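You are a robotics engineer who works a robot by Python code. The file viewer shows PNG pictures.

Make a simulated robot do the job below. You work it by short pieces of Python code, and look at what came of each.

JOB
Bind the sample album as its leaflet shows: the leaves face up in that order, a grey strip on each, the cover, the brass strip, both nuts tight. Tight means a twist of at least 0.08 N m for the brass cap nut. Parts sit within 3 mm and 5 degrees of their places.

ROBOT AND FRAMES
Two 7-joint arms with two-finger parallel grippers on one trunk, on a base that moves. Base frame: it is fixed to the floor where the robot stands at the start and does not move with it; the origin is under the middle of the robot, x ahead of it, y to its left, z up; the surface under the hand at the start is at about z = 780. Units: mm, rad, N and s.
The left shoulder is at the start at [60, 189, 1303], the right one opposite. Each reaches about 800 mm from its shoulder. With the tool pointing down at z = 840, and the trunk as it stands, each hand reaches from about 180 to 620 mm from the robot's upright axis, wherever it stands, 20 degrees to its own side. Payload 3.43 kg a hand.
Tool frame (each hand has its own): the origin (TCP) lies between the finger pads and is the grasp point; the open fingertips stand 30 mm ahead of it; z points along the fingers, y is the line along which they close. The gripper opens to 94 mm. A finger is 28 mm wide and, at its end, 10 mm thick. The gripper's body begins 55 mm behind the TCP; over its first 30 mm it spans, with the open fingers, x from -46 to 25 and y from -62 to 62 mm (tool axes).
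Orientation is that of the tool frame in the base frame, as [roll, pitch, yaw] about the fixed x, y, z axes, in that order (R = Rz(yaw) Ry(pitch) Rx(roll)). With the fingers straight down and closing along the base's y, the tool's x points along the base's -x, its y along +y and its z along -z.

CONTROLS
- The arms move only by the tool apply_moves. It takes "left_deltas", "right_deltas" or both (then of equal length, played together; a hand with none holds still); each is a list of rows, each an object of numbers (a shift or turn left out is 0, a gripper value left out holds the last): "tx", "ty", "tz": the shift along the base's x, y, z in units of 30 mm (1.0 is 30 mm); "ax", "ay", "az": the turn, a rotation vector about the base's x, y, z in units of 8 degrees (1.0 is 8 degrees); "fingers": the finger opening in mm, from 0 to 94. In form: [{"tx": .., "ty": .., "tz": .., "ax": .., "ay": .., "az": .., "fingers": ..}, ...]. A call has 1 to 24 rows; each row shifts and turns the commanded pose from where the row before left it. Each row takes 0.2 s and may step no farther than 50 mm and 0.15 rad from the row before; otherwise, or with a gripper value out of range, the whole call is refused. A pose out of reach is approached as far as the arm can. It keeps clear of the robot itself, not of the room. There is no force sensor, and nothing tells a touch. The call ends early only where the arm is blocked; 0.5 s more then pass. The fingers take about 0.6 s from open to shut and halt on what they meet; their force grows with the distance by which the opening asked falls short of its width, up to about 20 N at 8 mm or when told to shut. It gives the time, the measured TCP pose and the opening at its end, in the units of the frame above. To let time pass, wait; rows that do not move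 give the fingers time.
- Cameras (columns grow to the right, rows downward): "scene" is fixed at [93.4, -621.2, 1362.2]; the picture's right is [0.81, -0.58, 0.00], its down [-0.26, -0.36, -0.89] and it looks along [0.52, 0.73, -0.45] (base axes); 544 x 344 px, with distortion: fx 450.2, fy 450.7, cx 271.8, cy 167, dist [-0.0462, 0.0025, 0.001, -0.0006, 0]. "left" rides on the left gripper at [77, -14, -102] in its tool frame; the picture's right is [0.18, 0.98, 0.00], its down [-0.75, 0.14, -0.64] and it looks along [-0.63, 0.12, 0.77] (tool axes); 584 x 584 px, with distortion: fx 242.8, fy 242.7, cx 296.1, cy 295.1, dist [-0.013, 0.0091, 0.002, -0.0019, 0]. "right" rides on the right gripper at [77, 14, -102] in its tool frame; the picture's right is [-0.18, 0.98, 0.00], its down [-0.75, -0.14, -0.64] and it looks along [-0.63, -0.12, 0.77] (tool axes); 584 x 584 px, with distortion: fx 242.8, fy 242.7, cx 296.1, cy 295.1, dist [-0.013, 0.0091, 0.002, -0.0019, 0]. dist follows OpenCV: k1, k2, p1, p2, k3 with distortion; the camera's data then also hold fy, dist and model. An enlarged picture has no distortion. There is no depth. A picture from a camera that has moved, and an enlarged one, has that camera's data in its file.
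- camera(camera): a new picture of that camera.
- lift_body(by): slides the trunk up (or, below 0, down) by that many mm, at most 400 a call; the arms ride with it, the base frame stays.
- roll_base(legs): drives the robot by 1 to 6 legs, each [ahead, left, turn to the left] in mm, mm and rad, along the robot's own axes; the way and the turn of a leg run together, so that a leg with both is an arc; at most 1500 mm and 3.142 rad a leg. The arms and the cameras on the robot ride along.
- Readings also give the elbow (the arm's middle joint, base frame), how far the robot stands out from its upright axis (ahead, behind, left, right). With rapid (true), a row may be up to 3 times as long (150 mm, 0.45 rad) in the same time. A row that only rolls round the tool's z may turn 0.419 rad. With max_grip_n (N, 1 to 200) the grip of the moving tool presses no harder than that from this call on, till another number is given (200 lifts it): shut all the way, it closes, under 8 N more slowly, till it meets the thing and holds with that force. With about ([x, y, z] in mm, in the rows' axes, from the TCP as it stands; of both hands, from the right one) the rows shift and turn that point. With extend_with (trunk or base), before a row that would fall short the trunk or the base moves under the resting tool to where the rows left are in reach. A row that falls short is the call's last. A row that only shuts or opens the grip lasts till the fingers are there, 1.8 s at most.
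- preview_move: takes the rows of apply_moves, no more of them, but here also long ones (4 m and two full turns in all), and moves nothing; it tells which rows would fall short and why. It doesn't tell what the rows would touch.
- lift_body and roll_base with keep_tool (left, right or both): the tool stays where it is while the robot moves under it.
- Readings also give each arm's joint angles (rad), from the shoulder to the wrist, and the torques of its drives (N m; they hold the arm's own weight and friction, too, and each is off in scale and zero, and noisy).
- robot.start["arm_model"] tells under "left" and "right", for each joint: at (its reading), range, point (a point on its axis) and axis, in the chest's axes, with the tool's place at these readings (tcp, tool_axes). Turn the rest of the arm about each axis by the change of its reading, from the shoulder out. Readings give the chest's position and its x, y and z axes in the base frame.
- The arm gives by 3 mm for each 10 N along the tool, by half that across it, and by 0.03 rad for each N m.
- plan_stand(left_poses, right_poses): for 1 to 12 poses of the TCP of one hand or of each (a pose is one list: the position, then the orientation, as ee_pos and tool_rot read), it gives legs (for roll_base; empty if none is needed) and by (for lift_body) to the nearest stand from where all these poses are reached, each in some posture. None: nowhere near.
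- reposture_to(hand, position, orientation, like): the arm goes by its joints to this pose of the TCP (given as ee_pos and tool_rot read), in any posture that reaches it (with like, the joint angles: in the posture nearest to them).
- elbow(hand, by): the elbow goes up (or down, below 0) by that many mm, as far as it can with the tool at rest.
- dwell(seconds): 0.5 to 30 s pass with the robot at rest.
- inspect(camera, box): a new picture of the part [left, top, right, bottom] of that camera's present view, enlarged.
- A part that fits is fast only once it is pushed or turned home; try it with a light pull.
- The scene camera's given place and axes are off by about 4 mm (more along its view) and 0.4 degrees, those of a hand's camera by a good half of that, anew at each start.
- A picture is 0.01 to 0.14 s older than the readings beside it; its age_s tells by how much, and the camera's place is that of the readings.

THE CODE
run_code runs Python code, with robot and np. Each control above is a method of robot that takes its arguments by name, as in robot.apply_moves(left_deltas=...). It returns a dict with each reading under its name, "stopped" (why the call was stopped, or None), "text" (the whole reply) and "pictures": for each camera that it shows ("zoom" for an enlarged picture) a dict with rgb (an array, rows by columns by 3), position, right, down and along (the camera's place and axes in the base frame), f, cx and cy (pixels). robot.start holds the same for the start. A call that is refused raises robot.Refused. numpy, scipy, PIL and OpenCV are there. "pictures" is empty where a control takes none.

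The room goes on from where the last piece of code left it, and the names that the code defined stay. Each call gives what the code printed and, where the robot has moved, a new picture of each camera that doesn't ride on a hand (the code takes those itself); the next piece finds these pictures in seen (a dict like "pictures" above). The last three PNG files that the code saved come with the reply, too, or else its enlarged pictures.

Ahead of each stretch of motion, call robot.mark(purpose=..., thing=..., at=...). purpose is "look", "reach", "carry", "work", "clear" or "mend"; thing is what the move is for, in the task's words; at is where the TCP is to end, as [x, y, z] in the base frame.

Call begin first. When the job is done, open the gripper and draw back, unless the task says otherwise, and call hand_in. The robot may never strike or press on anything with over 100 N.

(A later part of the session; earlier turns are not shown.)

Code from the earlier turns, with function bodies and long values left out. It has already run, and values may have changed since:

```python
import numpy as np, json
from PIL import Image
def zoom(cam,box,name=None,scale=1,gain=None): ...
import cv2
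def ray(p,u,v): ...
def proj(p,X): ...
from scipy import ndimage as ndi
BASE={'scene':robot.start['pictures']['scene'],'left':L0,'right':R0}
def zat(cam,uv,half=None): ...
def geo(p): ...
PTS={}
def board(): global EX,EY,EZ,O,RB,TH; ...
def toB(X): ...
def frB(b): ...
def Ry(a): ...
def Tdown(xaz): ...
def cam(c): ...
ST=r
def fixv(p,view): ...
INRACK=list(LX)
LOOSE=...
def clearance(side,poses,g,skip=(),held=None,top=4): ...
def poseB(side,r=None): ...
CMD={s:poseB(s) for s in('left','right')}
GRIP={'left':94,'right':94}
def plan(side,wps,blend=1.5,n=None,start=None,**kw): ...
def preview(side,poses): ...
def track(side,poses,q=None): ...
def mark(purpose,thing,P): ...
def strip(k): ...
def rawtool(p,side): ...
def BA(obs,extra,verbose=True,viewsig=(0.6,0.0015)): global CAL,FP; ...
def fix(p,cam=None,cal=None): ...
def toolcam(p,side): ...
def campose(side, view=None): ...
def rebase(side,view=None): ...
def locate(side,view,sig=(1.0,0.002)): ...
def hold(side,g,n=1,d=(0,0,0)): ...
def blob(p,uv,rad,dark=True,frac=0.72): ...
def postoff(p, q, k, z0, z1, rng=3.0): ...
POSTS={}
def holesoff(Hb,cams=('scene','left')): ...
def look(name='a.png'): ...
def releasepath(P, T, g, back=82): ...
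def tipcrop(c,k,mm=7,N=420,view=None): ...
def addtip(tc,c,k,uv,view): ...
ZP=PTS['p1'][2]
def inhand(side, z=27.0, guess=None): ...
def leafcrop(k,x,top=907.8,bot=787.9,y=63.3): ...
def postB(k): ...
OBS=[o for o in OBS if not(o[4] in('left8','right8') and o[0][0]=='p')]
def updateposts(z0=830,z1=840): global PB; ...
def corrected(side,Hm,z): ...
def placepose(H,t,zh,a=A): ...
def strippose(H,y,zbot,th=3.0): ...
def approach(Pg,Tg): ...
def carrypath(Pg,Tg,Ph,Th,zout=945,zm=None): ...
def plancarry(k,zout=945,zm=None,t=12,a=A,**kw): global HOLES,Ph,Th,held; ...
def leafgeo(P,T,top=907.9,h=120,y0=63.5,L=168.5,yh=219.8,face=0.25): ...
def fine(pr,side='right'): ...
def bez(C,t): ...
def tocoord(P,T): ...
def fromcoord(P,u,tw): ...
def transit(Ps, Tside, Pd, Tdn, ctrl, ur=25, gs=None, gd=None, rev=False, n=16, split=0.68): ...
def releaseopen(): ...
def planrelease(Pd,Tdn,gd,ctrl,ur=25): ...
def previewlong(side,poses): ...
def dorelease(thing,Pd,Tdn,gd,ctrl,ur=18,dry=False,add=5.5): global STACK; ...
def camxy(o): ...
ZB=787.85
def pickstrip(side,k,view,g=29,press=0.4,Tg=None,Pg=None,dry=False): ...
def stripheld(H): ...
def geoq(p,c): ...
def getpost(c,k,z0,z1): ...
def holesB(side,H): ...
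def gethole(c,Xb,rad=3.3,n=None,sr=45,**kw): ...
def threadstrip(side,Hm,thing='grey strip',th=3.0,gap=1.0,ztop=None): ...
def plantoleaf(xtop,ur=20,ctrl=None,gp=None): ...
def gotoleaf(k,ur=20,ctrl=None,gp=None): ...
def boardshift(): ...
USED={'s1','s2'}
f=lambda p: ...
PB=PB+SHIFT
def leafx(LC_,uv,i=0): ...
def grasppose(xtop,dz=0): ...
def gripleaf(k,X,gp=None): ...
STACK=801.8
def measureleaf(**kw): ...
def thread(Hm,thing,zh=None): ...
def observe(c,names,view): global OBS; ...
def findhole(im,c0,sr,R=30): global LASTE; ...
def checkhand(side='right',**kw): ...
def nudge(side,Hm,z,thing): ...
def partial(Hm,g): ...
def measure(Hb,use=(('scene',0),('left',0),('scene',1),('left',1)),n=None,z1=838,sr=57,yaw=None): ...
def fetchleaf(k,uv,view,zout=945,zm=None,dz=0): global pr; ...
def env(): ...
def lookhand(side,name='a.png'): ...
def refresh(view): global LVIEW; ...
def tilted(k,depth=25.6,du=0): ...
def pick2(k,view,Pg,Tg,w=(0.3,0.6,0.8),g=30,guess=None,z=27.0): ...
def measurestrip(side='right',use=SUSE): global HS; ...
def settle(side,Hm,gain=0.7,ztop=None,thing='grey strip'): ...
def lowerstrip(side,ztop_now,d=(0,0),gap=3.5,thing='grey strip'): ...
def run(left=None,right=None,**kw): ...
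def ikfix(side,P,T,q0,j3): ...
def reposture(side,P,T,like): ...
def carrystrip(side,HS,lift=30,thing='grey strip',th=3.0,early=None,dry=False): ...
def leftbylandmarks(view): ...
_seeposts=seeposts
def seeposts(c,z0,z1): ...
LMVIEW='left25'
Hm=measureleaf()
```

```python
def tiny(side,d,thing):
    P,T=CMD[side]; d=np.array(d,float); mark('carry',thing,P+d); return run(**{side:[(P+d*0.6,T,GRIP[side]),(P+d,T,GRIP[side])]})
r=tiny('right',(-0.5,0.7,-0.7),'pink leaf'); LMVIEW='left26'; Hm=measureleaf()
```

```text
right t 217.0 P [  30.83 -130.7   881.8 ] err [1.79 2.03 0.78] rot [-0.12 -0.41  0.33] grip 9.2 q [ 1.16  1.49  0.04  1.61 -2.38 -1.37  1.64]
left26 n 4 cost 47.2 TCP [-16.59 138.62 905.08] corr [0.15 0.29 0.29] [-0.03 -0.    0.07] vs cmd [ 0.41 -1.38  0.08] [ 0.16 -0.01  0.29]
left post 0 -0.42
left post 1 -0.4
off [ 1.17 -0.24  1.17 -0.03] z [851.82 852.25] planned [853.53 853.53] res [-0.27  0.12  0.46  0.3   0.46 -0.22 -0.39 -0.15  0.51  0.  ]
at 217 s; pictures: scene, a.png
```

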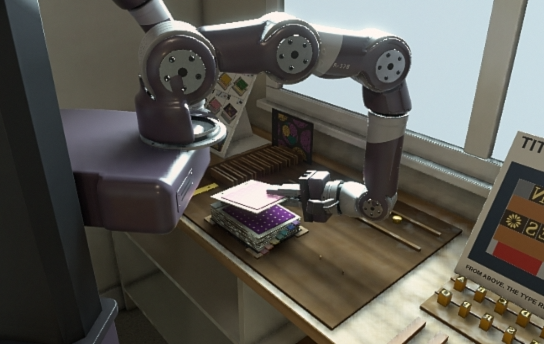

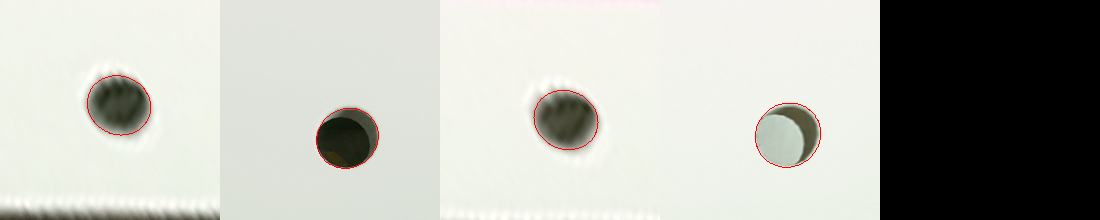

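```python
Hm=measureleaf(); print(Hm, PB)
```

```text
left26 n 3 cost 1.0 TCP [-16.49 138.56 905.01] corr [0.13 0.4  0.41] [ 0.01 -0.03  0.14] vs cmd [ 0.51 -1.44  0.01] [0.18 0.03 0.21]
left post 0 -0.29
left post 1 -0.22
off [ 1.07 -0.36  1.07 -0.17] z [851.85 852.29] planned [853.53 853.53] res [-0.17  0.02  0.4   0.44  0.38 -0.31 -0.3  -0.05  0.52  0.  ]
[[-34.01  -2.4  851.85]
 [ 35.86  -2.33 852.29]] [[-35.08  -2.05   0.  ]
 [ 34.79  -2.16   0.  ]]
at 217 s; pictures: a.png
```

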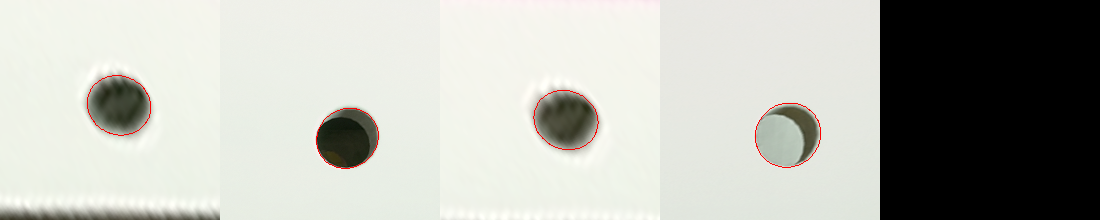

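```python
P,T=CMD['right']; dz=np.array([0,0,1.])
Pa=P+[-0.8,0.1,-0.3]
pr=plan('right',[(Pa,T,None,.1),(Pa-7*dz,T,None,.11),(Pa-(852.0-0.3-837.5)*dz+[0,-0.1,0],T,None,.15)],blend=0.8)
print(len(pr),[np.round(p[0]-P,1) for p in pr],preview('right',pr))
print(ST['right_joint torques'] if 'right_joint torques' in ST else [k for k in ST])
mark('carry','pink leaf',pr[-1][0]); r=run(right=pr); look()
```

```text
4 [array([-0.8,  0.1, -1.7]), array([-0.8,  0.1, -6. ]), array([ -0.8,   0. , -11.2]), array([ -0.8,   0. , -14.5])] every row is in reach
[-0.49, -17.27, -4.12, -0.34, 0.36, -1.52, -0.03]
right t 218.4 P [  28.93 -130.63  866.6 ] err [0.69 2.1  0.08] rot [-0.33  0.12  0.39] grip 9.2 q [ 1.16  1.54  0.04  1.57 -2.38 -1.37  1.65]
at 218 s; pictures: scene, a.png
```

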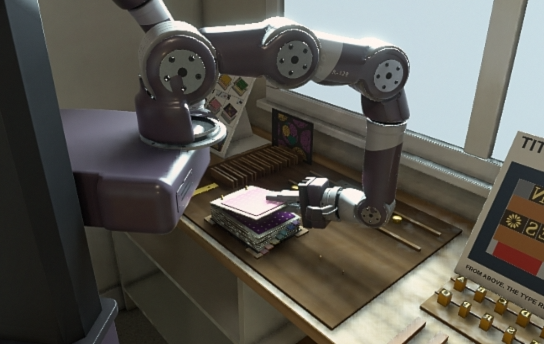

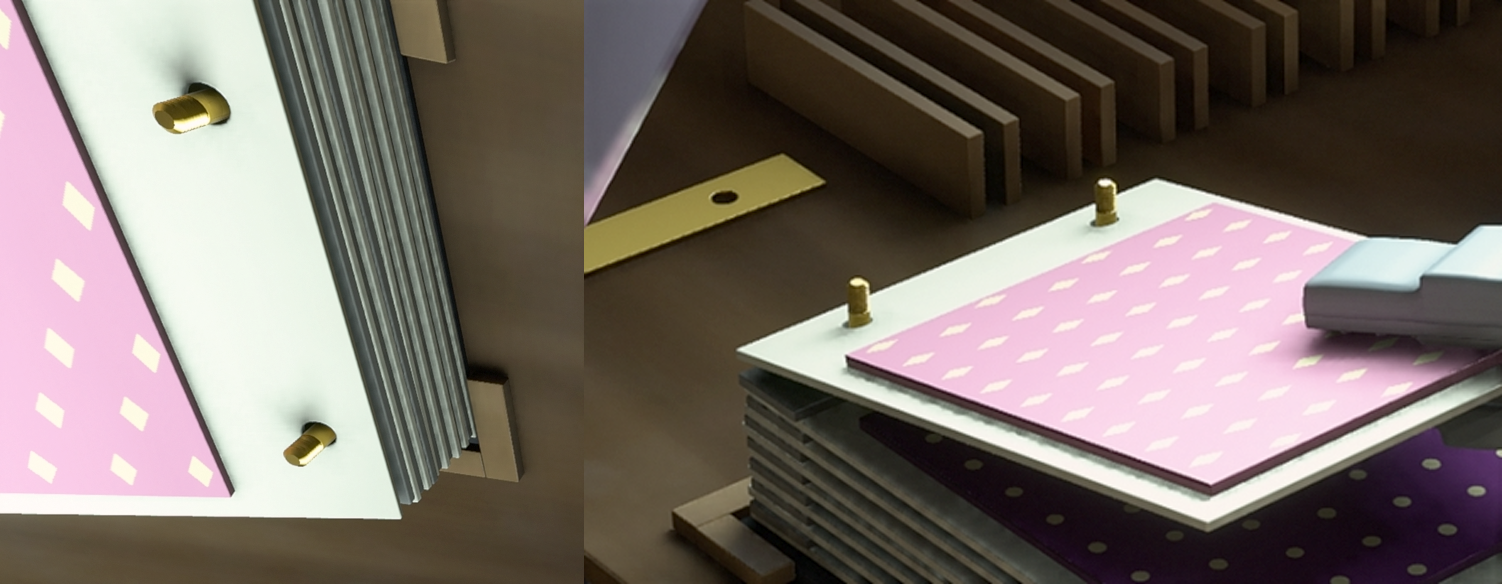

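```python
print(LOOSE, INRACK, USED)
print(strip('s8'), toB(PTS['s8a']), toB(PTS['s8b']))
print({k:v for k,v in ST.items() if k not in('text','pictures')})
```

```text
{'nut1': ((167, 190), (-28, -6), (780, 804)), 'nut2': ((246, 268), (-284, -262), (780, 804)), 'lefthand': ((-130, 10), (87, 190), (875, 1200)), 'leftwrist': ((-65, 31), (90, 186), (980, 1200))} ['cover'] {'s3', 's4', 's1', 's5', 's2', 's7', 's6'}
(array([ 301.79, -121.14,  790.84]), array([-0., -1.,  0.])) [301.84 -86.21 790.84] [ 301.73 -156.08  790.85]
{'stopped': None, 'time_s': 218.4, 'left_ee_pos': [527.5, 299.8, 905.3], 'left_tool_rot': [3.138, -0.001, -3.044], 'left_gripper_width': 29.8, 'left_joint angles': [-0.67, 0.827, 0.494, 1.257, -0.003, 0.564, -0.063], 'left_joint torques': [-0.61, -14.58, -7.63, -3.67, 0.12, 0.02, -0.11], 'left_elbow': [353.8, 274.4, 1322.9], 'right_ee_pos': [599.1, 36.9, 866.6], 'right_tool_rot': [1.77, -0.082, -2.669], 'right_gripper_width': 9.2, 'right_joint angles': [1.159, 1.538, 0.038, 1.566, -2.382, -1.37, 1.653], 'right_joint torques': [-0.31, -16.16, -4.68, -0.46, 0.3, -1.69, -0.03], 'right_elbow': [656.6, -129.2, 1179.5], "right joints allow a turn about the tool's z of": [1.222, -4.712], 'trunk travel left (down, up)': [-783.0, 207.0], 'robot x, y, heading': [179.3, 52.4, 0.836], 'stands out': [472.0, 263.0, 279.0, 575.0], 'chest position': [181.4, 54.1, 1209.6], 'chest axes': [[0.6719, 0.7406, -0.0013], [-0.7406, 0.6719, 0.002], [0.0024, -0.0004, 1.0]]}
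at 218 s; pictures: none, as the robot has not moved
```

```python
p=zoom('scene',[350,185,470,265],'b.png',1.6,0.7)
print(robot.start['arm_model']['right'])
```

```text
{'at': [0.3735, 0.77493, 0.04922, 1.57568, 0.00035, 0.74107, -0.37385], 'range': [[-2.25147, 2.25147], [-0.31416, 2.70526], [-0.45379, 1.65806], [0.03491, 2.56563], [-2.86234, 2.86234], [-2.00713, 0.95993], [-3.00197, 3.00197]], 'point': [[57.7, -188.9, -99.5], [57.5, -188.9, 0.5], [160.7, -229.4, 114.1], [291.0, -280.5, 196.8], [369.3, -311.2, 156.6], [485.3, -356.6, 21.2], [485.5, -356.6, -48.8]], 'axis': [[0.0019, 0.0, -1.0], [0.3649, 0.931, 0.0007], [0.3649, 0.931, 0.0007], [0.3649, 0.931, 0.0007], [0.6305, -0.2466, -0.736], [0.3652, 0.9309, 0.001], [0.0028, -0.0001, -1.0]], 'slides': [False, False, False, False, False, False, False], 'tcp': [485.9, -356.6, -183.8], 'tool_axes': [[-1.0, 0.0, -0.0028], [0.0, 1.0, -0.0001], [0.0028, -0.0001, -1.0]]}
at 218 s; pictures: b.png
```

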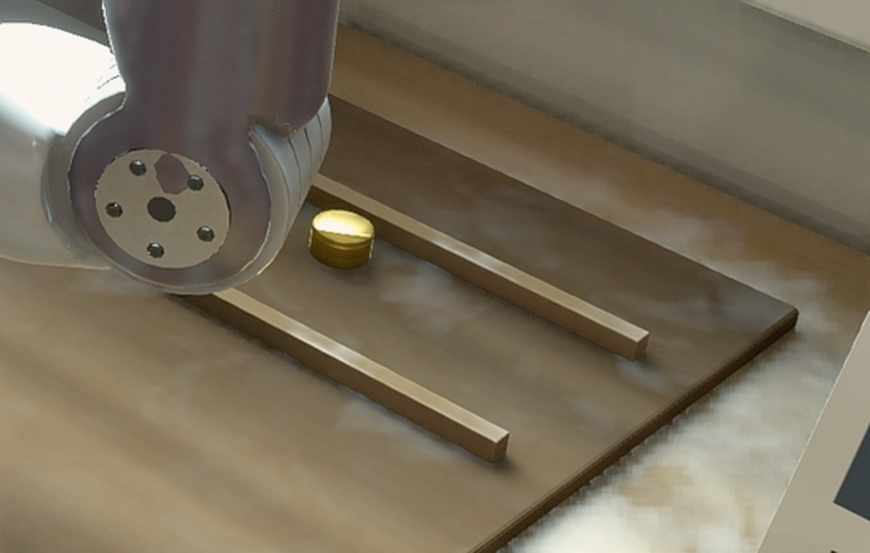

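```python
P,T=CMD['right']; g=releaseopen(); print('open',g)
Pb=P+[0,-84,1]
Ph8=np.array([297.,-121.,862.]); Th8=Tdown(270)
def path8(Pm,xm,ctrl,ur,gm=20):
    wp=[(Pb,T,g,.55)]+transit(Pb,T,np.array(Pm,float),Tdown(xm),ctrl,ur,g,gm)+[(Ph8+[-25,-6,14],Tdown(262),4),(Ph8,Th8,0,.6)]
    return plan('right',wp,blend=1.5,start=(P,T,g),w=0.142)
for Pm,xm,ctrl,ur in [((150,-190,895),235,[(40,-270,900),(120,-240,915)],25),((150,-190,895),235,[(40,-270,900),(120,-240,915)],35),((200,-170,895),245,[(40,-270,900),(150,-240,915)],40),((110,-215,890),225,[(40,-260,890),(100,-240,905)],25)]:
    pr=path8(Pm,xm,[np.array(c,float) for c in ctrl],ur)
    tr=track('right',pr)
    print(len(pr),previewlong('right',pr)); print(np.round(tr[::3,[4,5,6,7]].T,2))
    print(clearance('right',[p[:2] for p in pr[5:]],[p[2] for p in pr[5:]],top=4))
```

```text
open 34
27 every row is in reach
[[-2.4  -2.57 -2.47 -2.09 -1.4  -0.41  0.01 -0.01 -0.  ]
 [-1.39 -1.48 -1.12 -0.73 -0.53 -0.58 -0.17  0.28  0.61]
 [ 1.66  1.72  1.49  1.03  0.36 -0.49 -0.9  -1.06 -1.36]
 [ 0.    0.    0.    0.    0.    0.    0.    0.    0.  ]]
[(('body', 'sill'), np.float64(20.0), 21), (('tip', 'stack'), np.float64(29.9), 0), (('body', 'frame'), np.float64(32.0), 21), (('tip', 'rail2'), np.float64(35.7), 21)]
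30 every row is in reach
[[-2.4  -2.56 -2.47 -2.12 -1.49 -0.7  -0.07  0.02 -0.01 -0.  ]
 [-1.38 -1.48 -1.16 -0.79 -0.64 -0.77 -0.79 -0.16  0.29  0.61]
 [ 1.66  1.72  1.5   1.03  0.37 -0.36 -0.76 -0.93 -1.07 -1.37]
 [ 0.    0.    0.    0.    0.    0.    0.    0.    0.    0.  ]]
[(('body', 'sill'), np.float64(20.0), 24), (('tip', 'stack'), np.float64(27.7), 0), (('body', 'frame'), np.float64(32.0), 24), (('tip', 'rail2'), np.float64(35.7), 24)]
30 every row is in reach
[[-2.4  -2.56 -2.46 -2.09 -1.48 -0.75 -0.14  0.01 -0.01 -0.  ]
 [-1.39 -1.48 -1.15 -0.8  -0.68 -0.84 -0.97 -0.35  0.26  0.61]
 [ 1.66  1.72  1.47  0.97  0.3  -0.39 -0.78 -0.98 -1.1  -1.36]
 [ 0.    0.    0.    0.    0.    0.    0.    0.    0.    0.  ]]
[(('body', 'sill'), np.float64(20.0), 24), (('tip', 'stack'), np.float64(27.7), 0), (('body', 'frame'), np.float64(32.0), 24), (('tip', 'rail2'), np.float64(35.7), 24)]
28 every row is in reach
[[-2.4  -2.57 -2.47 -2.1  -1.4  -0.41  0.01 -0.01 -0.   -0.  ]
 [-1.39 -1.48 -1.13 -0.73 -0.54 -0.62 -0.22  0.19  0.52  0.69]
 [ 1.66  1.72  1.5   1.04  0.37 -0.46 -0.83 -0.98 -1.27 -1.46]
 [ 0.    0.    0.    0.    0.    0.    0.    0.    0.    0.  ]]
[(('body', 'sill'), np.float64(20.0), 22), (('tip', 'stack'), np.float64(27.9), 0), (('body', 'frame'), np.float64(32.0), 22), (('tip', 'rail2'), np.float64(35.7), 22)]
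at 218 s; pictures: scene
```

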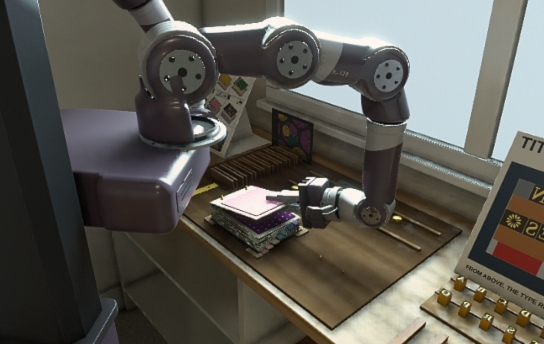

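```python
pr=path8((150,-190,895),235,[np.array(c,float) for c in [(40,-270,900),(120,-240,915)]],27)
gs=list(np.linspace(GRIP['right']+9,g,max(2,int((g-9)/13)+2))[1:])
op=[(P,T,x) for x in gs]
print(len(op),len(pr),[np.round(p[0]-P,0) for p in pr[:7]])
k=len(pr)-24 if len(pr)>24 else 0
print(clearance('right',[p[:2] for p in op+pr[:5]],[p[2] for p in op+pr[:5]],top=3))
k=5
mark('clear','pink leaf',Pb); run(right=op,quiet=True); run(right=pr[:k]); STACK+=5.5
txt=preview('right',pr[k:]); print(len(pr[k:]),txt, clearance('right',[p[:2] for p in pr[k:]],[p[2] for p in pr[k:]],top=4))
if 'every row' in txt and len(pr[k:])<=24:
    mark('reach','grey strip',Ph8); run(right=pr[k:])
    p=cam('right'); Image.fromarray((255*(BASE['right']['rgb']/255.)**0.7).astype(np.uint8)).resize((1168,1168),Image.BICUBIC).save('a.png')
```

```text
2 28 [array([-0., -7.,  0.]), array([ -0., -28.,   0.]), array([ -0., -50.,   1.]), array([  0., -73.,   1.]), array([  1., -86.,   2.]), array([  2., -90.,   5.]), array([  4., -94.,   8.])]
[(('tip', 'stack'), np.float64(3.9), 1), (('finger', 'stack'), np.float64(4.7), 1), (('body', 'stack'), np.float64(15.8), 0)]
right t 220.9 P [  28.85 -218.59  868.1 ] err [-0.14 -0.08 -0.89] rot [0.01 0.04 0.01] grip 34.4 q [ 1.38  1.54 -0.    1.47 -2.57 -1.43  1.69]
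23 every row is in reach [(('body', 'sill'), np.float64(20.0), 22), (('tip', 'stack'), np.float64(27.0), 0), (('body', 'frame'), np.float64(32.0), 22), (('tip', 'rail2'), np.float64(35.7), 22)]
right t 225.9 P [ 299.07 -118.7   863.7 ] err [2.07 2.3  1.7 ] rot [-0.    0.03  0.22] grip 0.0 q [ 0.64  1.25  0.17  1.01  0.    0.71 -1.47]
at 226 s; pictures: scene, a.png
```

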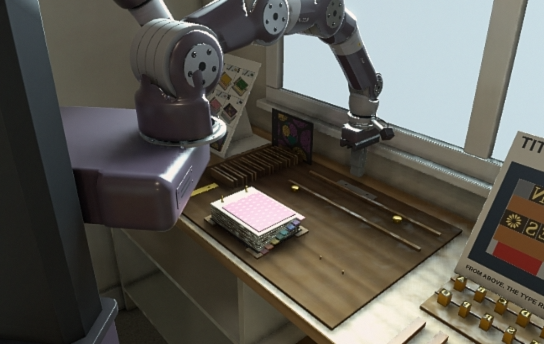

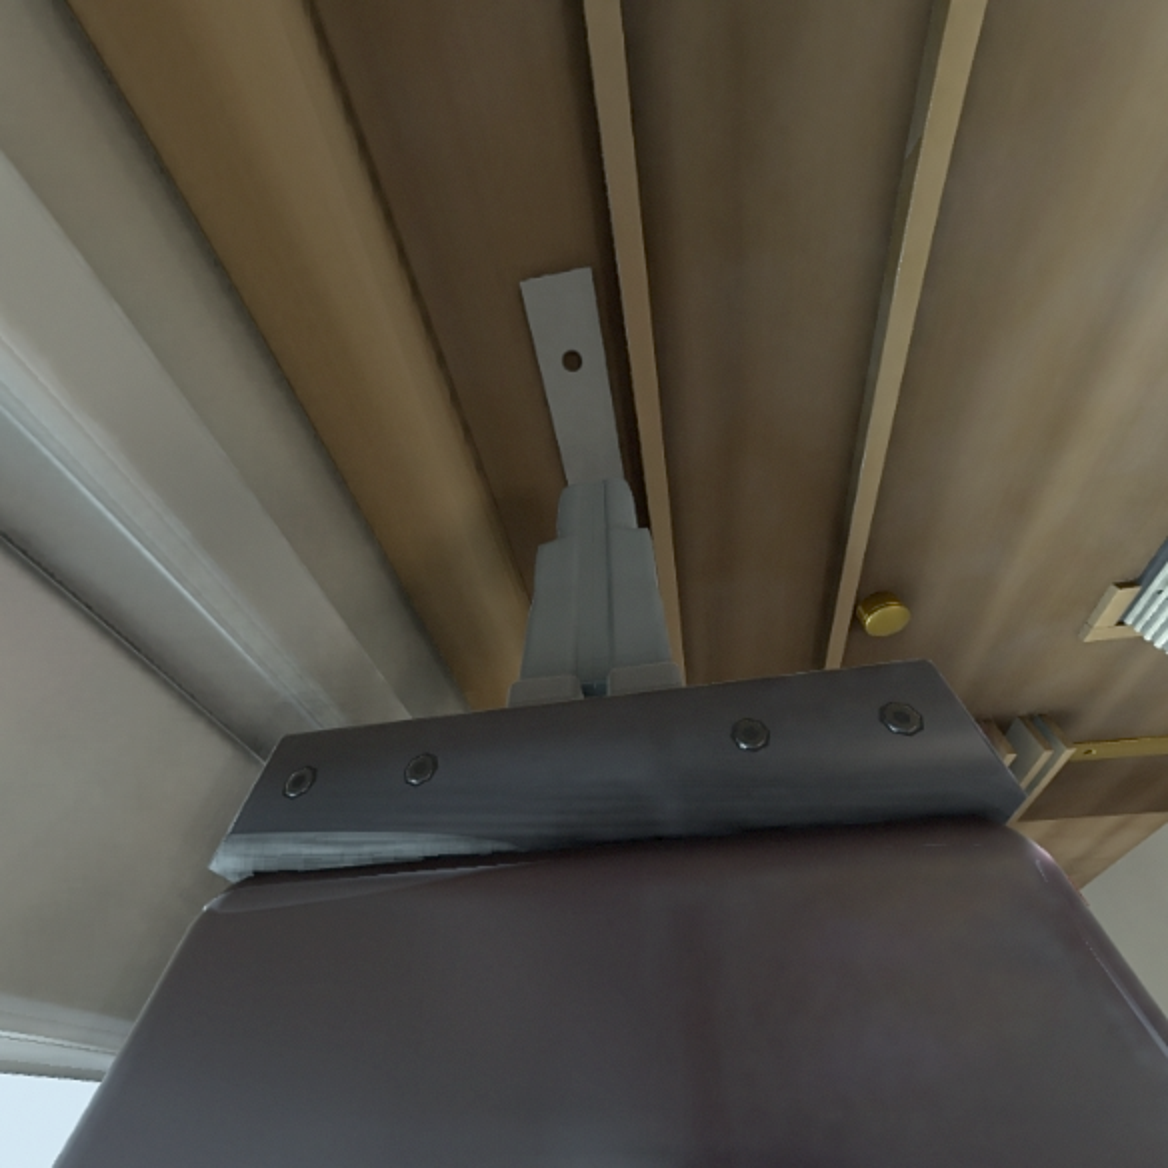

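```python
ims,lab=observe('right',['s8b','s8a','br1','br2'],'right27'); print(lab)
print(campose('right')[0], poseB('right')[0])
Pv,Tv=locate('right','right27')
def ortho(c,view,cx,cy,z,hx,hy,s=10,half=None,gam=0.6,step=5):
    # top view in board axes: picture up = +x', left = +y'
    b=fix(BASE[c],c); 
    cs=np.array([proj(b,frB((cx+a*hx,cy+d*hy,z))) for a in(-1,1) for d in(-1,1)]); u=(cs.max(0)+cs.min(0))/2; h=half or max((cs.max(0)-cs.min(0)).max()/2*(1.6 if c=='scene' else 1)+4,45 if c=='scene' else 48)
    p=zat(c,u,int(h)); q=fixv(p,view) if view else fix(p)
    xs=cx+hx-np.arange(int(2*hx*s))/s; ys=cy+hy-np.arange(int(2*hy*s))/s
    XX,YY=np.meshgrid(xs,ys,indexing='ij'); W=frB((0,0,0))+np.stack([XX,YY,z+0*XX],-1)@RB.T
    uv=proj(q,W).astype(np.float32); im=cv2.remap(p['rgb'],uv[...,0],uv[...,1],cv2.INTER_CUBIC)
    raw=im.copy(); im=(255*(im/max(im.max(),1))**gam).astype(np.uint8)
    for x in np.arange(np.ceil((cx-hx)/step)*step,cx+hx,step):
        r_=int((cx+hx-x)*s); cv2.line(im,(0,r_),(12,r_),(255,0,0),1); cv2.putText(im,'%g'%x,(14,r_+4),0,0.4,(255,255,0),1)
    for y in np.arange(np.ceil((cy-hy)/step)*step,cy+hy,step):
        c_=int((cy+hy-y)*s); cv2.line(im,(c_,0),(c_,12),(255,0,0),1)
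        if round(y/step)%2==0: cv2.putText(im,'%g'%y,(c_-14,24),0,0.4,(255,255,0),1)
    return im,raw,xs,ys
print(frB((10,0,0))-frB((0,0,0)),RB[:,0]*10)
i1,r1,xs,ys=ortho('right','right27',297,-150,790.85,28,36)
i2,r2,xs,ys=ortho('right','right27',297,-150,795.85,28,36)
Image.fromarray(np.hstack([i1,i2])).save('a.png')
for r_,nm in((r1,'z790.85'),(r2,'z795.85')):
    for y0 in(-172,-140):
        j=np.argmin(abs(ys-y0)); g_=r_[:,j-25:j+25].astype(float).mean((1,2)); d=ndi.gaussian_filter1d(g_,2,order=1)
        pk=[i for i in range(1,len(d)-1) if abs(d[i])>abs(d[i-1]) and abs(d[i])>=abs(d[i+1]) and abs(d[i])>0.7]
        print(nm,y0,[(round(xs[i],1),round(d[i],1)) for i in pk])
```

```text
['s8b ok', 's8a X', 'br2 ok']
[ 299.81 -119.36  863.83] [ 299.07 -118.7   863.7 ]
right27 n 2 cost 1.3 TCP [ 299.19 -120.13  863.43] corr [ 0.57 -0.88 -0.25] [ 0.02 -0.05  0.13] vs cmd [2.19 0.87 1.43] [0.13 0.13 0.16]
[9.96 0.92 0.  ] [9.96 0.92 0.  ]
z790.85 -172 [(np.float64(314.1), np.float64(-2.0)), (np.float64(313.5), np.float64(-0.8)), (np.float64(312.7), np.float64(10.7)), (np.float64(290.9), np.float64(-8.7)), (np.float64(283.0), np.float64(8.4)), (np.float64(282.4), np.float64(-1.0)), (np.float64(274.8), np.float64(-9.8))]
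z790.85 -140 [(np.float64(314.2), np.float64(-1.7)), (np.float64(312.8), np.float64(10.4)), (np.float64(291.0), np.float64(-8.3)), (np.float64(283.0), np.float64(7.0)), (np.float64(274.8), np.float64(-9.3))]
z795.85 -172 [(np.float64(313.4), np.float64(-1.9)), (np.float64(312.0), np.float64(11.0)), (np.float64(290.8), np.float64(-8.9)), (np.float64(283.1), np.float64(8.6)), (np.float64(282.6), np.float64(-0.8)), (np.float64(275.1), np.float64(-10.0))]
z795.85 -140 [(np.float64(313.4), np.float64(-1.8)), (np.float64(312.1), np.float64(10.2)), (np.float64(290.9), np.float64(-8.5)), (np.float64(283.1), np.float64(7.1)), (np.float64(275.2), np.float64(-9.7))]
at 226 s; pictures: a.png
```

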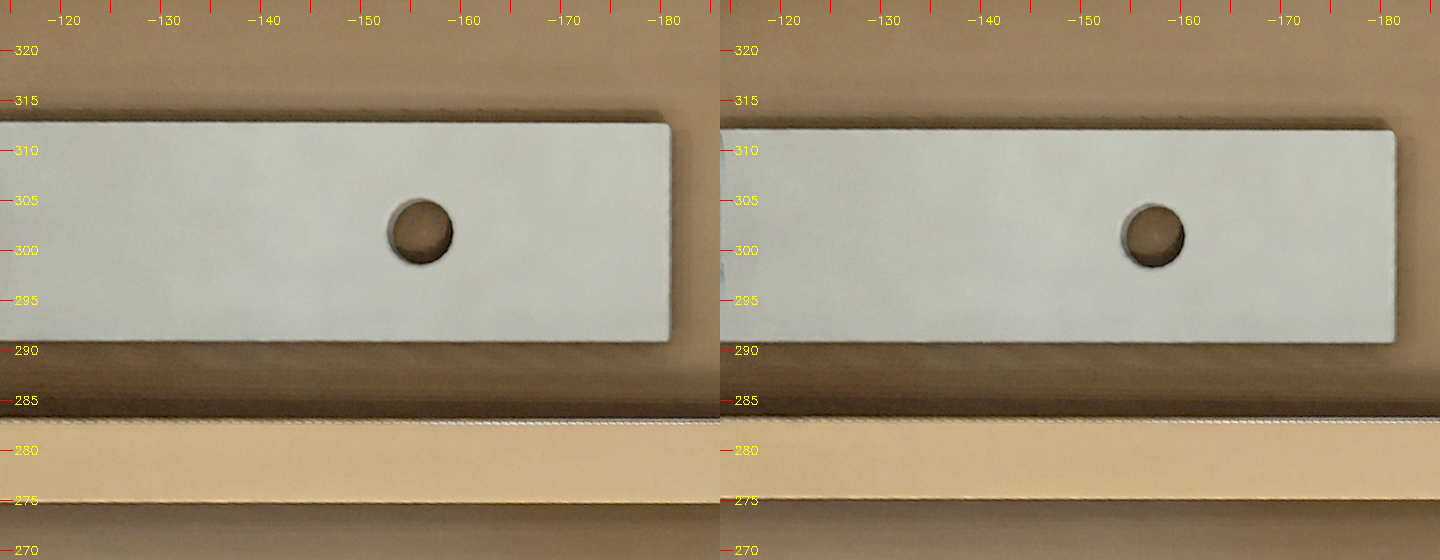

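```python
p=zoom('right',[0,130,300,430]); p['cam']='right'; q=fixv(p,'right27'); S=2
im=cv2.resize((255*(p['rgb']/255.)**0.7).astype(np.uint8),None,fx=S,fy=S,interpolation=cv2.INTER_CUBIC)
for (x,z),col in {(360,902):(255,0,0),(360,877):(255,128,0),(380,902):(0,255,0),(380,951):(0,255,255),(403,780):(255,0,255),(344,ZB):(255,255,0)}.items():
    for y in np.arange(-230,60,8):
        X=frB((x,y,z))
        if (X-q['position'])@q['along']>5:
            u=(proj(q,X)+0.5)*S; cv2.circle(im,(int(u[0]),int(u[1])),2,col,-1)
t=toolcam(p,'right')
for X in [(25,-51,-56),(25,51,-56),(25,-50,-56),(25,-51,-72),(25,-62,-56)]:
    u=(proj(t,np.array(X,float))+0.5)*S; cv2.circle(im,(int(u[0]),int(u[1])),3,(0,0,255),-1)
Image.fromarray(im).save('a.png')
```

```text
at 226 s; pictures: a.png
```

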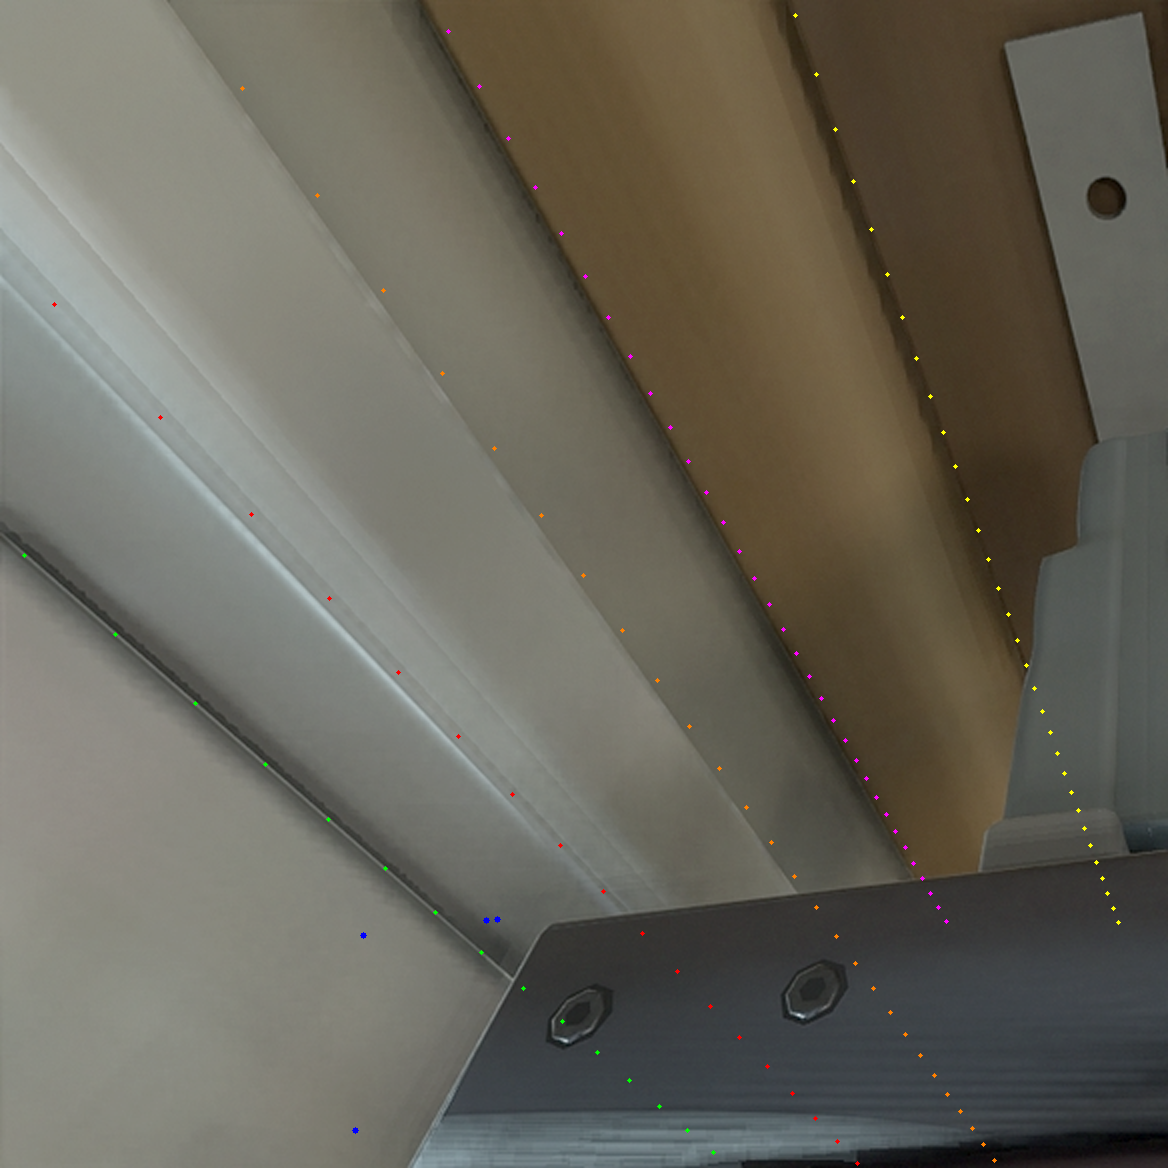

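```python
P,T=CMD['right']; CMD['right']=(P+(Pv-P)*np.array([0.6,0.6,0]),T)
P1=np.array([298.3,-121.1,819.2]); P2=P1+[6.3,0,0]
pr=plan('right',[(P1+[0,0,8],T,0,.33),(P1,T,0,.1)],blend=1.3)
pr2=[(P1,T,0)]+[(P1+(P2-P1)*f,T,0) for f in(0.25,0.65,1)]
print(len(pr),preview('right',pr+pr2),clearance('right',[p[:2] for p in pr+pr2],0,top=5))
print(ST['right_joint torques'])
mark('work','grey strip',P2); run(right=pr+pr2); print(ST['right_joint torques'])
cam('right'); print(campose('right')[0])
def stripedges(view=None,y0=-160):
    i1,r1,xs,ys=ortho('right',view,299,y0,790.85,28,28)
    for y in(y0-14,y0+14):
        j=np.argmin(abs(ys-y)); g_=r1[:,j-25:j+25].astype(float).mean((1,2)); d=ndi.gaussian_filter1d(g_,2,order=1)
        pk=[i for i in range(1,len(d)-1) if abs(d[i])>abs(d[i-1]) and abs(d[i])>=abs(d[i+1]) and abs(d[i])>2.5]
        print(y,[(float(round(xs[i],1)),float(round(d[i],1))) for i in pk])
    return i1
i1=stripedges(); p=zoom('right',[200,100,400,340]); Image.fromarray(np.hstack([i1,cv2.resize((255*(p['rgb']/255.)**0.6).astype(np.uint8),(467,560))])).save('a.png')
```

```text
6 every row is in reach [(('tip', 'board'), np.float64(1.4), 5), (('body', 'sill'), np.float64(4.4), 9), (('tip', 'rail2'), np.float64(5.3), 3), (('finger', 'rail2'), np.float64(22.7), 5), (('body', 'frame'), np.float64(24.4), 9)]
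[-0.09, -21.14, -8.04, -3.69, 0.41, -0.04, -0.11]
right t 228.1 P [ 301.81 -120.56  820.2 ] err [-2.79  0.54  1.  ] rot [-0.11  0.03  0.1 ] grip 0.0 q [ 0.64  1.41  0.13  0.87  0.    0.73 -1.47]
[-0.04, -17.96, -6.94, -3.66, 0.29, -1.09, -0.08]
[ 302.49 -119.45  820.08]
-174 [(316.1, 11.8), (294.4, -9.2), (282.7, 4.4), (282.2, 7.4), (274.1, -9.9)]
-146 [(316.0, 10.6), (294.3, -8.2), (282.2, 6.1), (274.1, -8.8)]
at 228 s; pictures: scene, a.png
```

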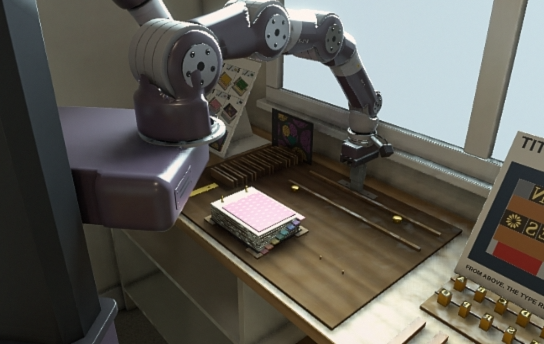

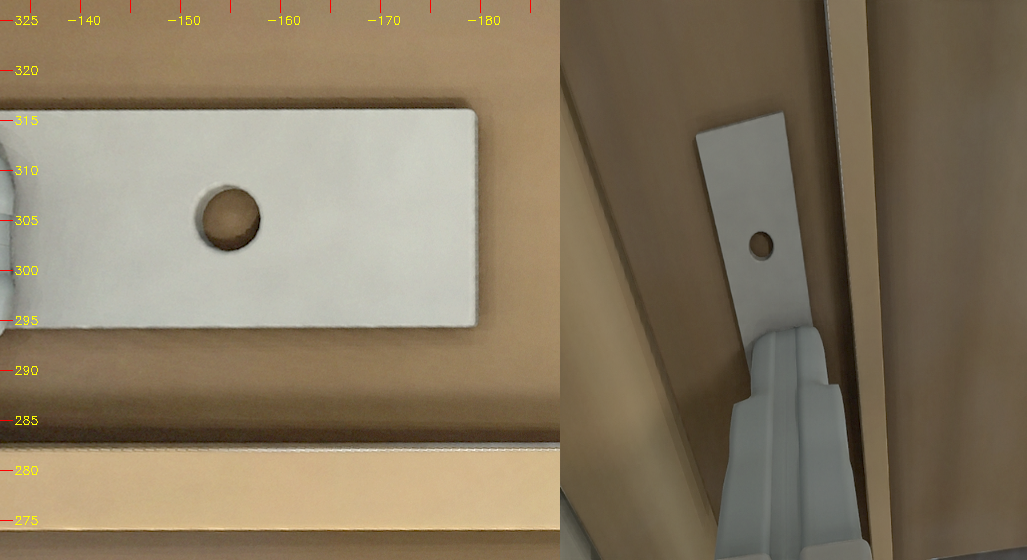

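```python
P,T=CMD['right']; P3=P+[1.6,0,0]
Tg8=Ry(-1.0)@Tdown(270); print(Tg8[:,2])
P4=np.array([306.8,-120.5,830.])
pr=[(P3,T,0),(P3,T,0)]
mark('work','grey strip',P3); 
pr2=[(P3+[0,0,3.5],T,0),(P3+[0.2,0,9],T,0),(P4,Tg8,12),(P4,Tg8,25.5)]
print(preview('right',pr+pr2),clearance('right',[p[:2] for p in pr+pr2],[p[2] for p in pr+pr2],top=5))
run(right=pr[:1]); mark('reach','grey strip',P4); run(right=pr2)
cam('right'); print(campose('right')[0])
i1=stripedges(); p=zoom('right',[200,100,400,340]); Image.fromarray(np.hstack([i1,cv2.resize((255*(p['rgb']/255.)**0.6).astype(np.uint8),(467,560))])).save('a.png')
```

```text
[ 0.02  0.   -1.  ]
every row is in reach [(('tip', 'board'), np.float64(1.4), 0), (('body', 'sill'), np.float64(2.6), 3), (('tip', 'rail2'), np.float64(3.5), 5), (('body', 'frame'), np.float64(22.6), 3), (('finger', 'rail2'), np.float64(24.1), 0)]
right t 228.8 P [ 306.53 -120.59  821.5 ] err [0.33 0.51 2.3 ] rot [-0.    0.03  0.1 ] grip 0.0 q [ 0.64  1.43  0.13  0.85  0.    0.74 -1.47]
right t 230.1 P [ 306.39 -118.77  828.3 ] err [-0.41  1.73 -1.7 ] rot [-0.11  0.28  0.16] grip 25.2 q [ 0.64  1.37  0.15  0.9  -0.01  0.7  -1.47]
[ 305.67 -119.89  829.95]
-174 [(319.0, 12.3), (297.1, -9.9), (282.1, 4.6), (281.5, 7.5), (273.4, -10.5)]
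-146 [(318.9, 11.0), (297.0, -8.8), (281.6, 6.7), (273.4, -9.6)]
at 230 s; pictures: scene, a.png
```

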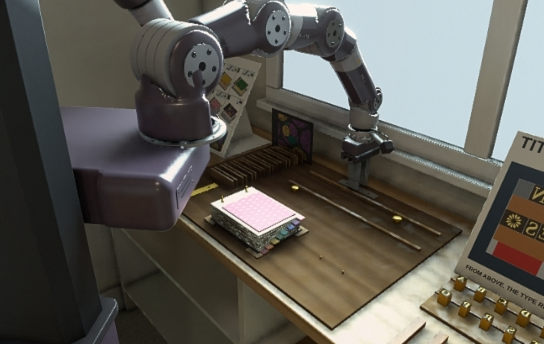

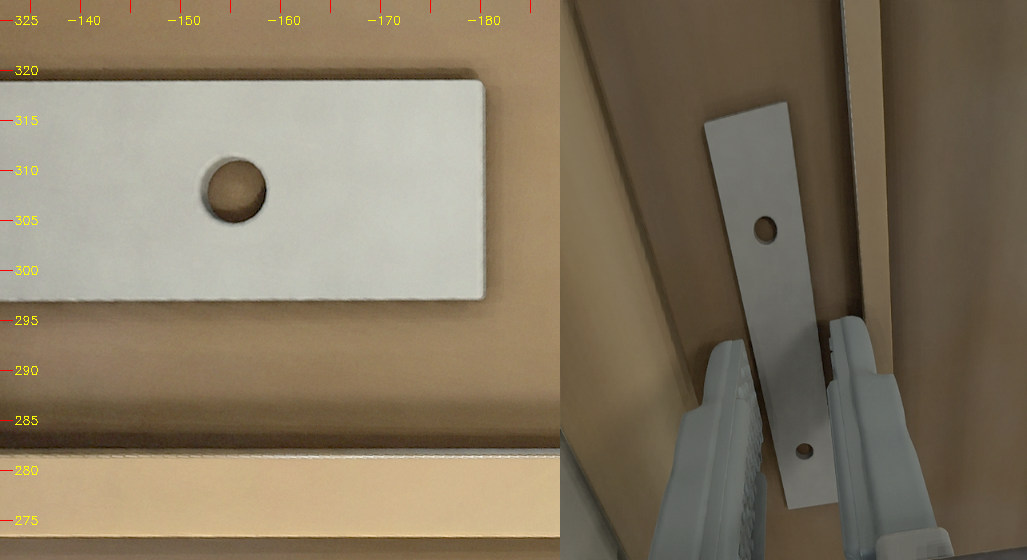

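```python
P,T=CMD['right']; Tg8=Ry(-1.5)@Tdown(270)
Pg=np.array([P[0]+1.4,P[1]-0.4,817.4])
pr=[(np.array([Pg[0],Pg[1],828.5]),Tg8,26.5),(np.array([Pg[0],Pg[1],826.5]),Tg8,26.5),(np.array([Pg[0],Pg[1],823.]),Tg8,26.5),(Pg+[0,0,2],Tg8,26.5),(Pg,Tg8,26.5)]
# keep the opening as it is: a small change would go by way of a wider one
pr=[(p[0],p[1],25.5) for p in pr]
print(preview('right',pr),clearance('right',[p[:2] for p in pr],25.5,top=4))
mark('reach','grey strip',Pg); run(right=pr); print(ST['right_joint torques'])
cam('right'); print(campose('right')[0])
i1=stripedges(); p=zoom('right',[230,170,370,310]); Image.fromarray(np.hstack([i1,cv2.resize((255*(p['rgb']/255.)**0.6).astype(np.uint8),(560,560))])).save('a.png')
```

```text
every row is in reach [(('tip', 'board'), np.float64(-1.0), 4), (('body', 'sill'), np.float64(2.3), 0), (('tip', 'rail2'), np.float64(3.2), 1), (('finger', 'rail2'), np.float64(20.2), 4)]
right t 231.4 P [ 308.62 -119.68  819.1 ] err [0.42 1.22 1.7 ] rot [0.06 0.03 0.05] grip 25.2 q [ 0.64  1.42  0.14  0.86 -0.    0.7  -1.47]
[-0.56, -18.11, -7.2, -3.61, 0.34, -0.01, -0.03]
[ 308.03 -119.36  817.3 ]
-174 [(319.1, 10.9), (297.5, -8.9), (282.7, 3.7), (282.0, 6.8), (273.9, -9.4)]
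-146 [(319.0, 9.6), (297.4, -7.7), (282.0, 6.0), (273.9, -8.6)]
at 231 s; pictures: scene, a.png
```

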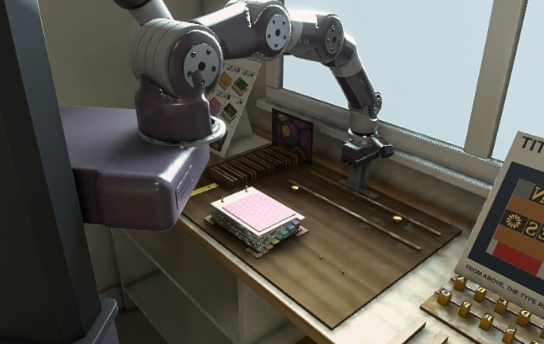

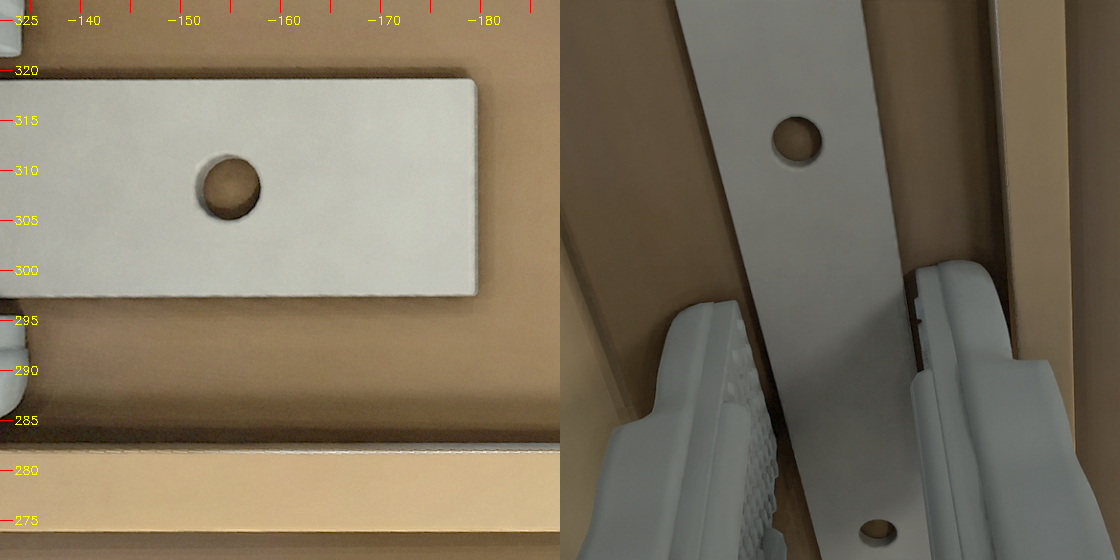

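```python
P,T=CMD['right']; mark('reach','grey strip',P); run(right=[(P,T,0),(P,T,0)]); cam('right')
HS=checkhand(); print(HS); USED.add('s8')
```

```text
right t 232.5 P [ 307.55 -120.38  818.8 ] err [-0.65  0.52  1.4 ] rot [-0.23  0.26  0.16] grip 21.3 q [ 0.64  1.42  0.14  0.86 -0.01  0.7  -1.46]
in hand [ 35.04   0.09  27.   -35.14   0.13  27.  ] spacing 70.17 z by spacing 26.46
[[ 35.22   0.14  26.46]
 [-34.65   0.18  26.46]]
at 233 s; pictures: scene, a.png
```

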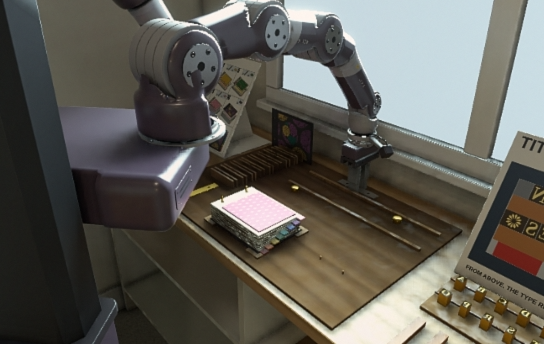

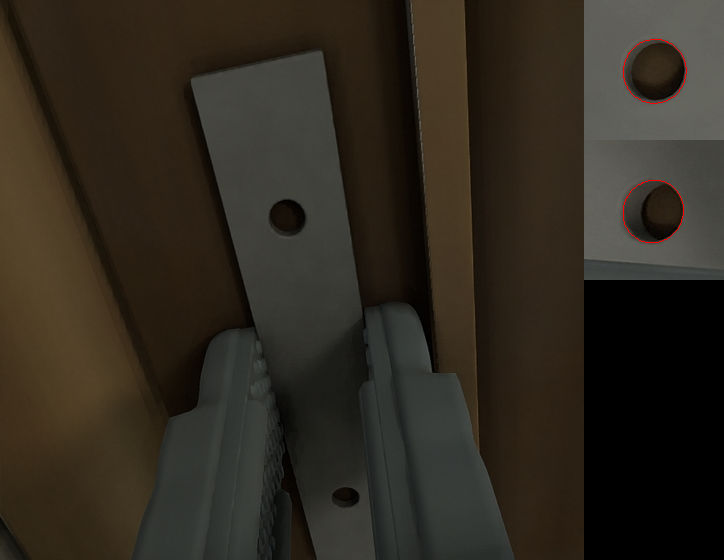

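```python
P,T=CMD['right']; Ps,Ts=strippose(HS,0,ZP+5,3.0); print(Ps)
wp=[(P+[-0.8,0,15],T,None,.3),(P+[-35,4,48],Tdown(266)),(np.array([170,-75,888.]),Tdown(228)),(np.array([55,-22,898.]),Ts),(Ps+[0,0,5],Ts,None,.7),(Ps,Ts,None,.2)]
pr=plan('right',wp,blend=1.3); txt=preview('right',pr)
fp=fine(pr,'right'); print(len(pr),txt,clearance('right',fp[3:],21,held=stripheld(HS),top=8)); print(np.round(track('right',pr)[::2,4:7].T,2))
```

```text
[  0.14  -2.26 882.16]
18 every row is in reach [(('held', 'post1'), np.float64(4.2), 32), (('held', 'post2'), np.float64(4.2), 32), (('body', 'sill'), np.float64(8.7), 0), (('tip', 'rail2'), np.float64(10.0), 0), (('tip', 'post2'), np.float64(12.4), 28), (('held', 'rail2'), np.float64(13.0), 0), (('tip', 'stack'), np.float64(17.4), 32), (('held', 'stack'), np.float64(17.9), 32)]
[[-0.01 -0.   -0.   -0.   -0.   -0.01 -0.01 -0.01 -0.16]
 [ 0.68  0.6   0.47  0.35  0.26  0.19  0.14  0.09  0.01]
 [-1.46 -1.37 -1.09 -0.77 -0.44 -0.11  0.24  0.55  0.83]]
at 233 s; pictures: scene
```

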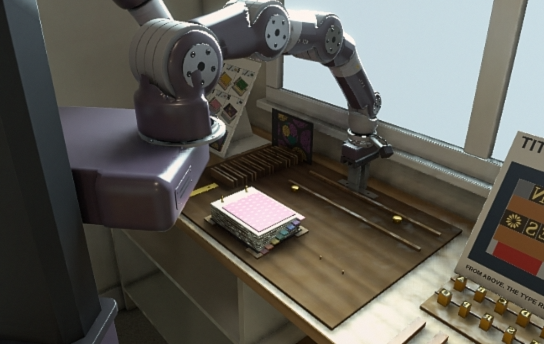

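```python
mark('carry','grey strip',Ps); run(right=pr)
LMVIEW=None
Hm=measurestrip('right'); print(HS)
```

```text
right t 236.4 P [ -0.75  -2.76 881.9 ] err [-0.88 -0.5  -0.26] rot [-0.21  0.34 -0.01] grip 20.7 q [ 0.07  0.61  0.65  1.92  0.01 -0.04  0.66]
in hand [ 34.87  -0.05  26.46 -35.05   0.09  26.46] spacing 69.92 z by spacing 26.37
scene post 0 -0.06 2.35
scene post 1 -0.06 2.4
by hand camera [ -0.56  -0.42 855.44  -0.56  -0.32 855.09]
left post 0 -0.26 2.45
left post 1 -2.3 2.6
off [-0.08  0.72 -0.08  0.77] z [854.98 854.82] planned [855.44 855.09] res [-0.31  0.47 -0.17 -0.77  0.1   0.12 -0.18 -0.17]
[[ 34.9   -0.04  26.37]
 [-34.97   0.09  26.37]]
at 236 s; pictures: scene, a.png
```

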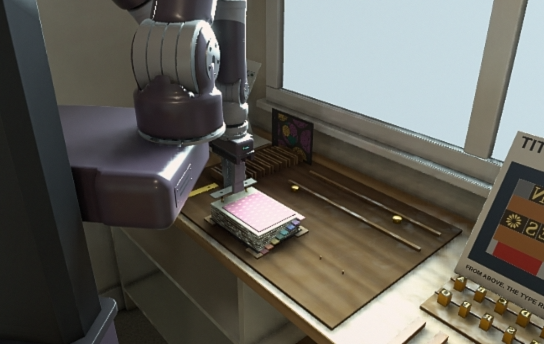

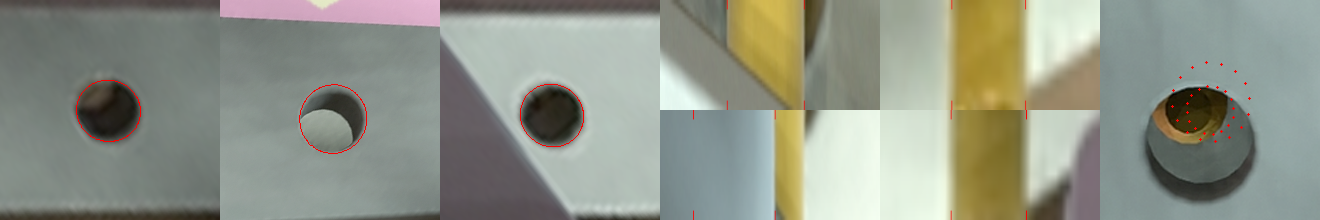

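```python
settle('right',Hm,0.6,ztop=ZP+5.0); Hm=measurestrip('right')
```

```text
right t 237.1 P [  0.88  -1.5  879.  ] err [ 0.69  1.21 -0.95] rot [-0.21  0.34  0.13] grip 20.7 q [ 0.07  0.62  0.66  1.91 -0.   -0.05  0.67]
in hand [ 34.91  -0.02  26.37 -34.95   0.09  26.37] spacing 69.86 z by spacing 26.40
scene post 0 -0.04 2.3
scene post 1 -0.04 2.4
by hand camera [ -1.34  -0.6  851.67  -1.34  -0.26 851.28]
left post 0 -0.3 2.45
left post 1 -1.9 2.65
off [0.39 0.69 0.39 0.91] z [852.21 852.09] planned [851.67 851.28] res [-0.31 -0.02 -0.04 -0.1   0.28  0.09 -0.14 -0.41]
at 237 s; pictures: scene, a.png
```

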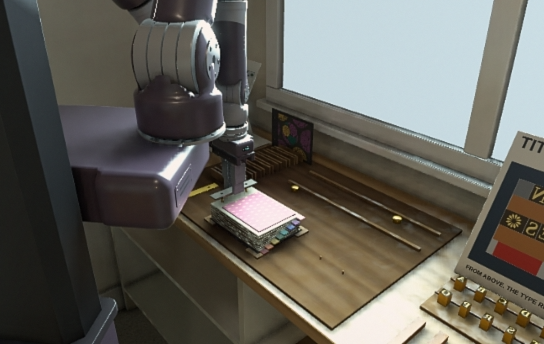

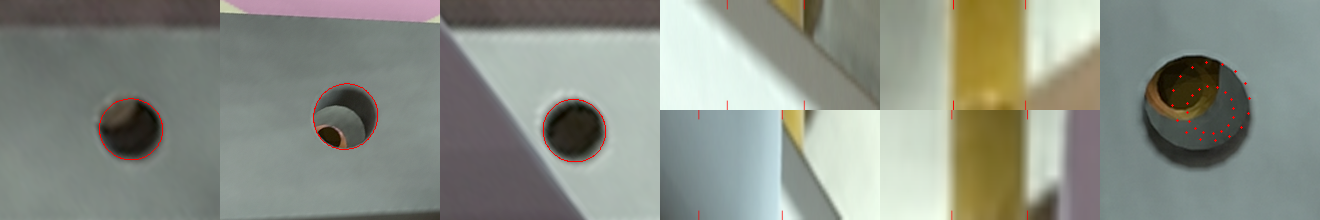

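```python
P,T=CMD['right']; d=np.array([-0.3,-0.6,0])
pr=plan('right',[(P+d+[0,0,-1.0],T,None,.06),(P+d+[0,0,-7.2],T,None,.1)],blend=0.8)
mark('carry','grey strip',pr[-1][0]); run(right=pr); print(ST['right_joint torques']); lookhand('right','b.png')
cam('left'); pl=zat('left',proj(fix(BASE['left'],'left'),frB(PB[0]+[0,0,845])),22); Image.fromarray((255*(pl['rgb']/255.)**0.7).astype(np.uint8)).save('c.png')
```

```text
right t 238.0 P [ -0.08  -2.02 873.4 ] err [0.04 1.29 0.65] rot [-0.21  0.34  0.13] grip 20.7 q [ 0.07  0.64  0.66  1.9   0.   -0.06  0.67]
[-0.51, -13.41, -5.0, -1.37, 0.26, -0.1, 0.06]
at 238 s; pictures: scene, b.png, c.png
```

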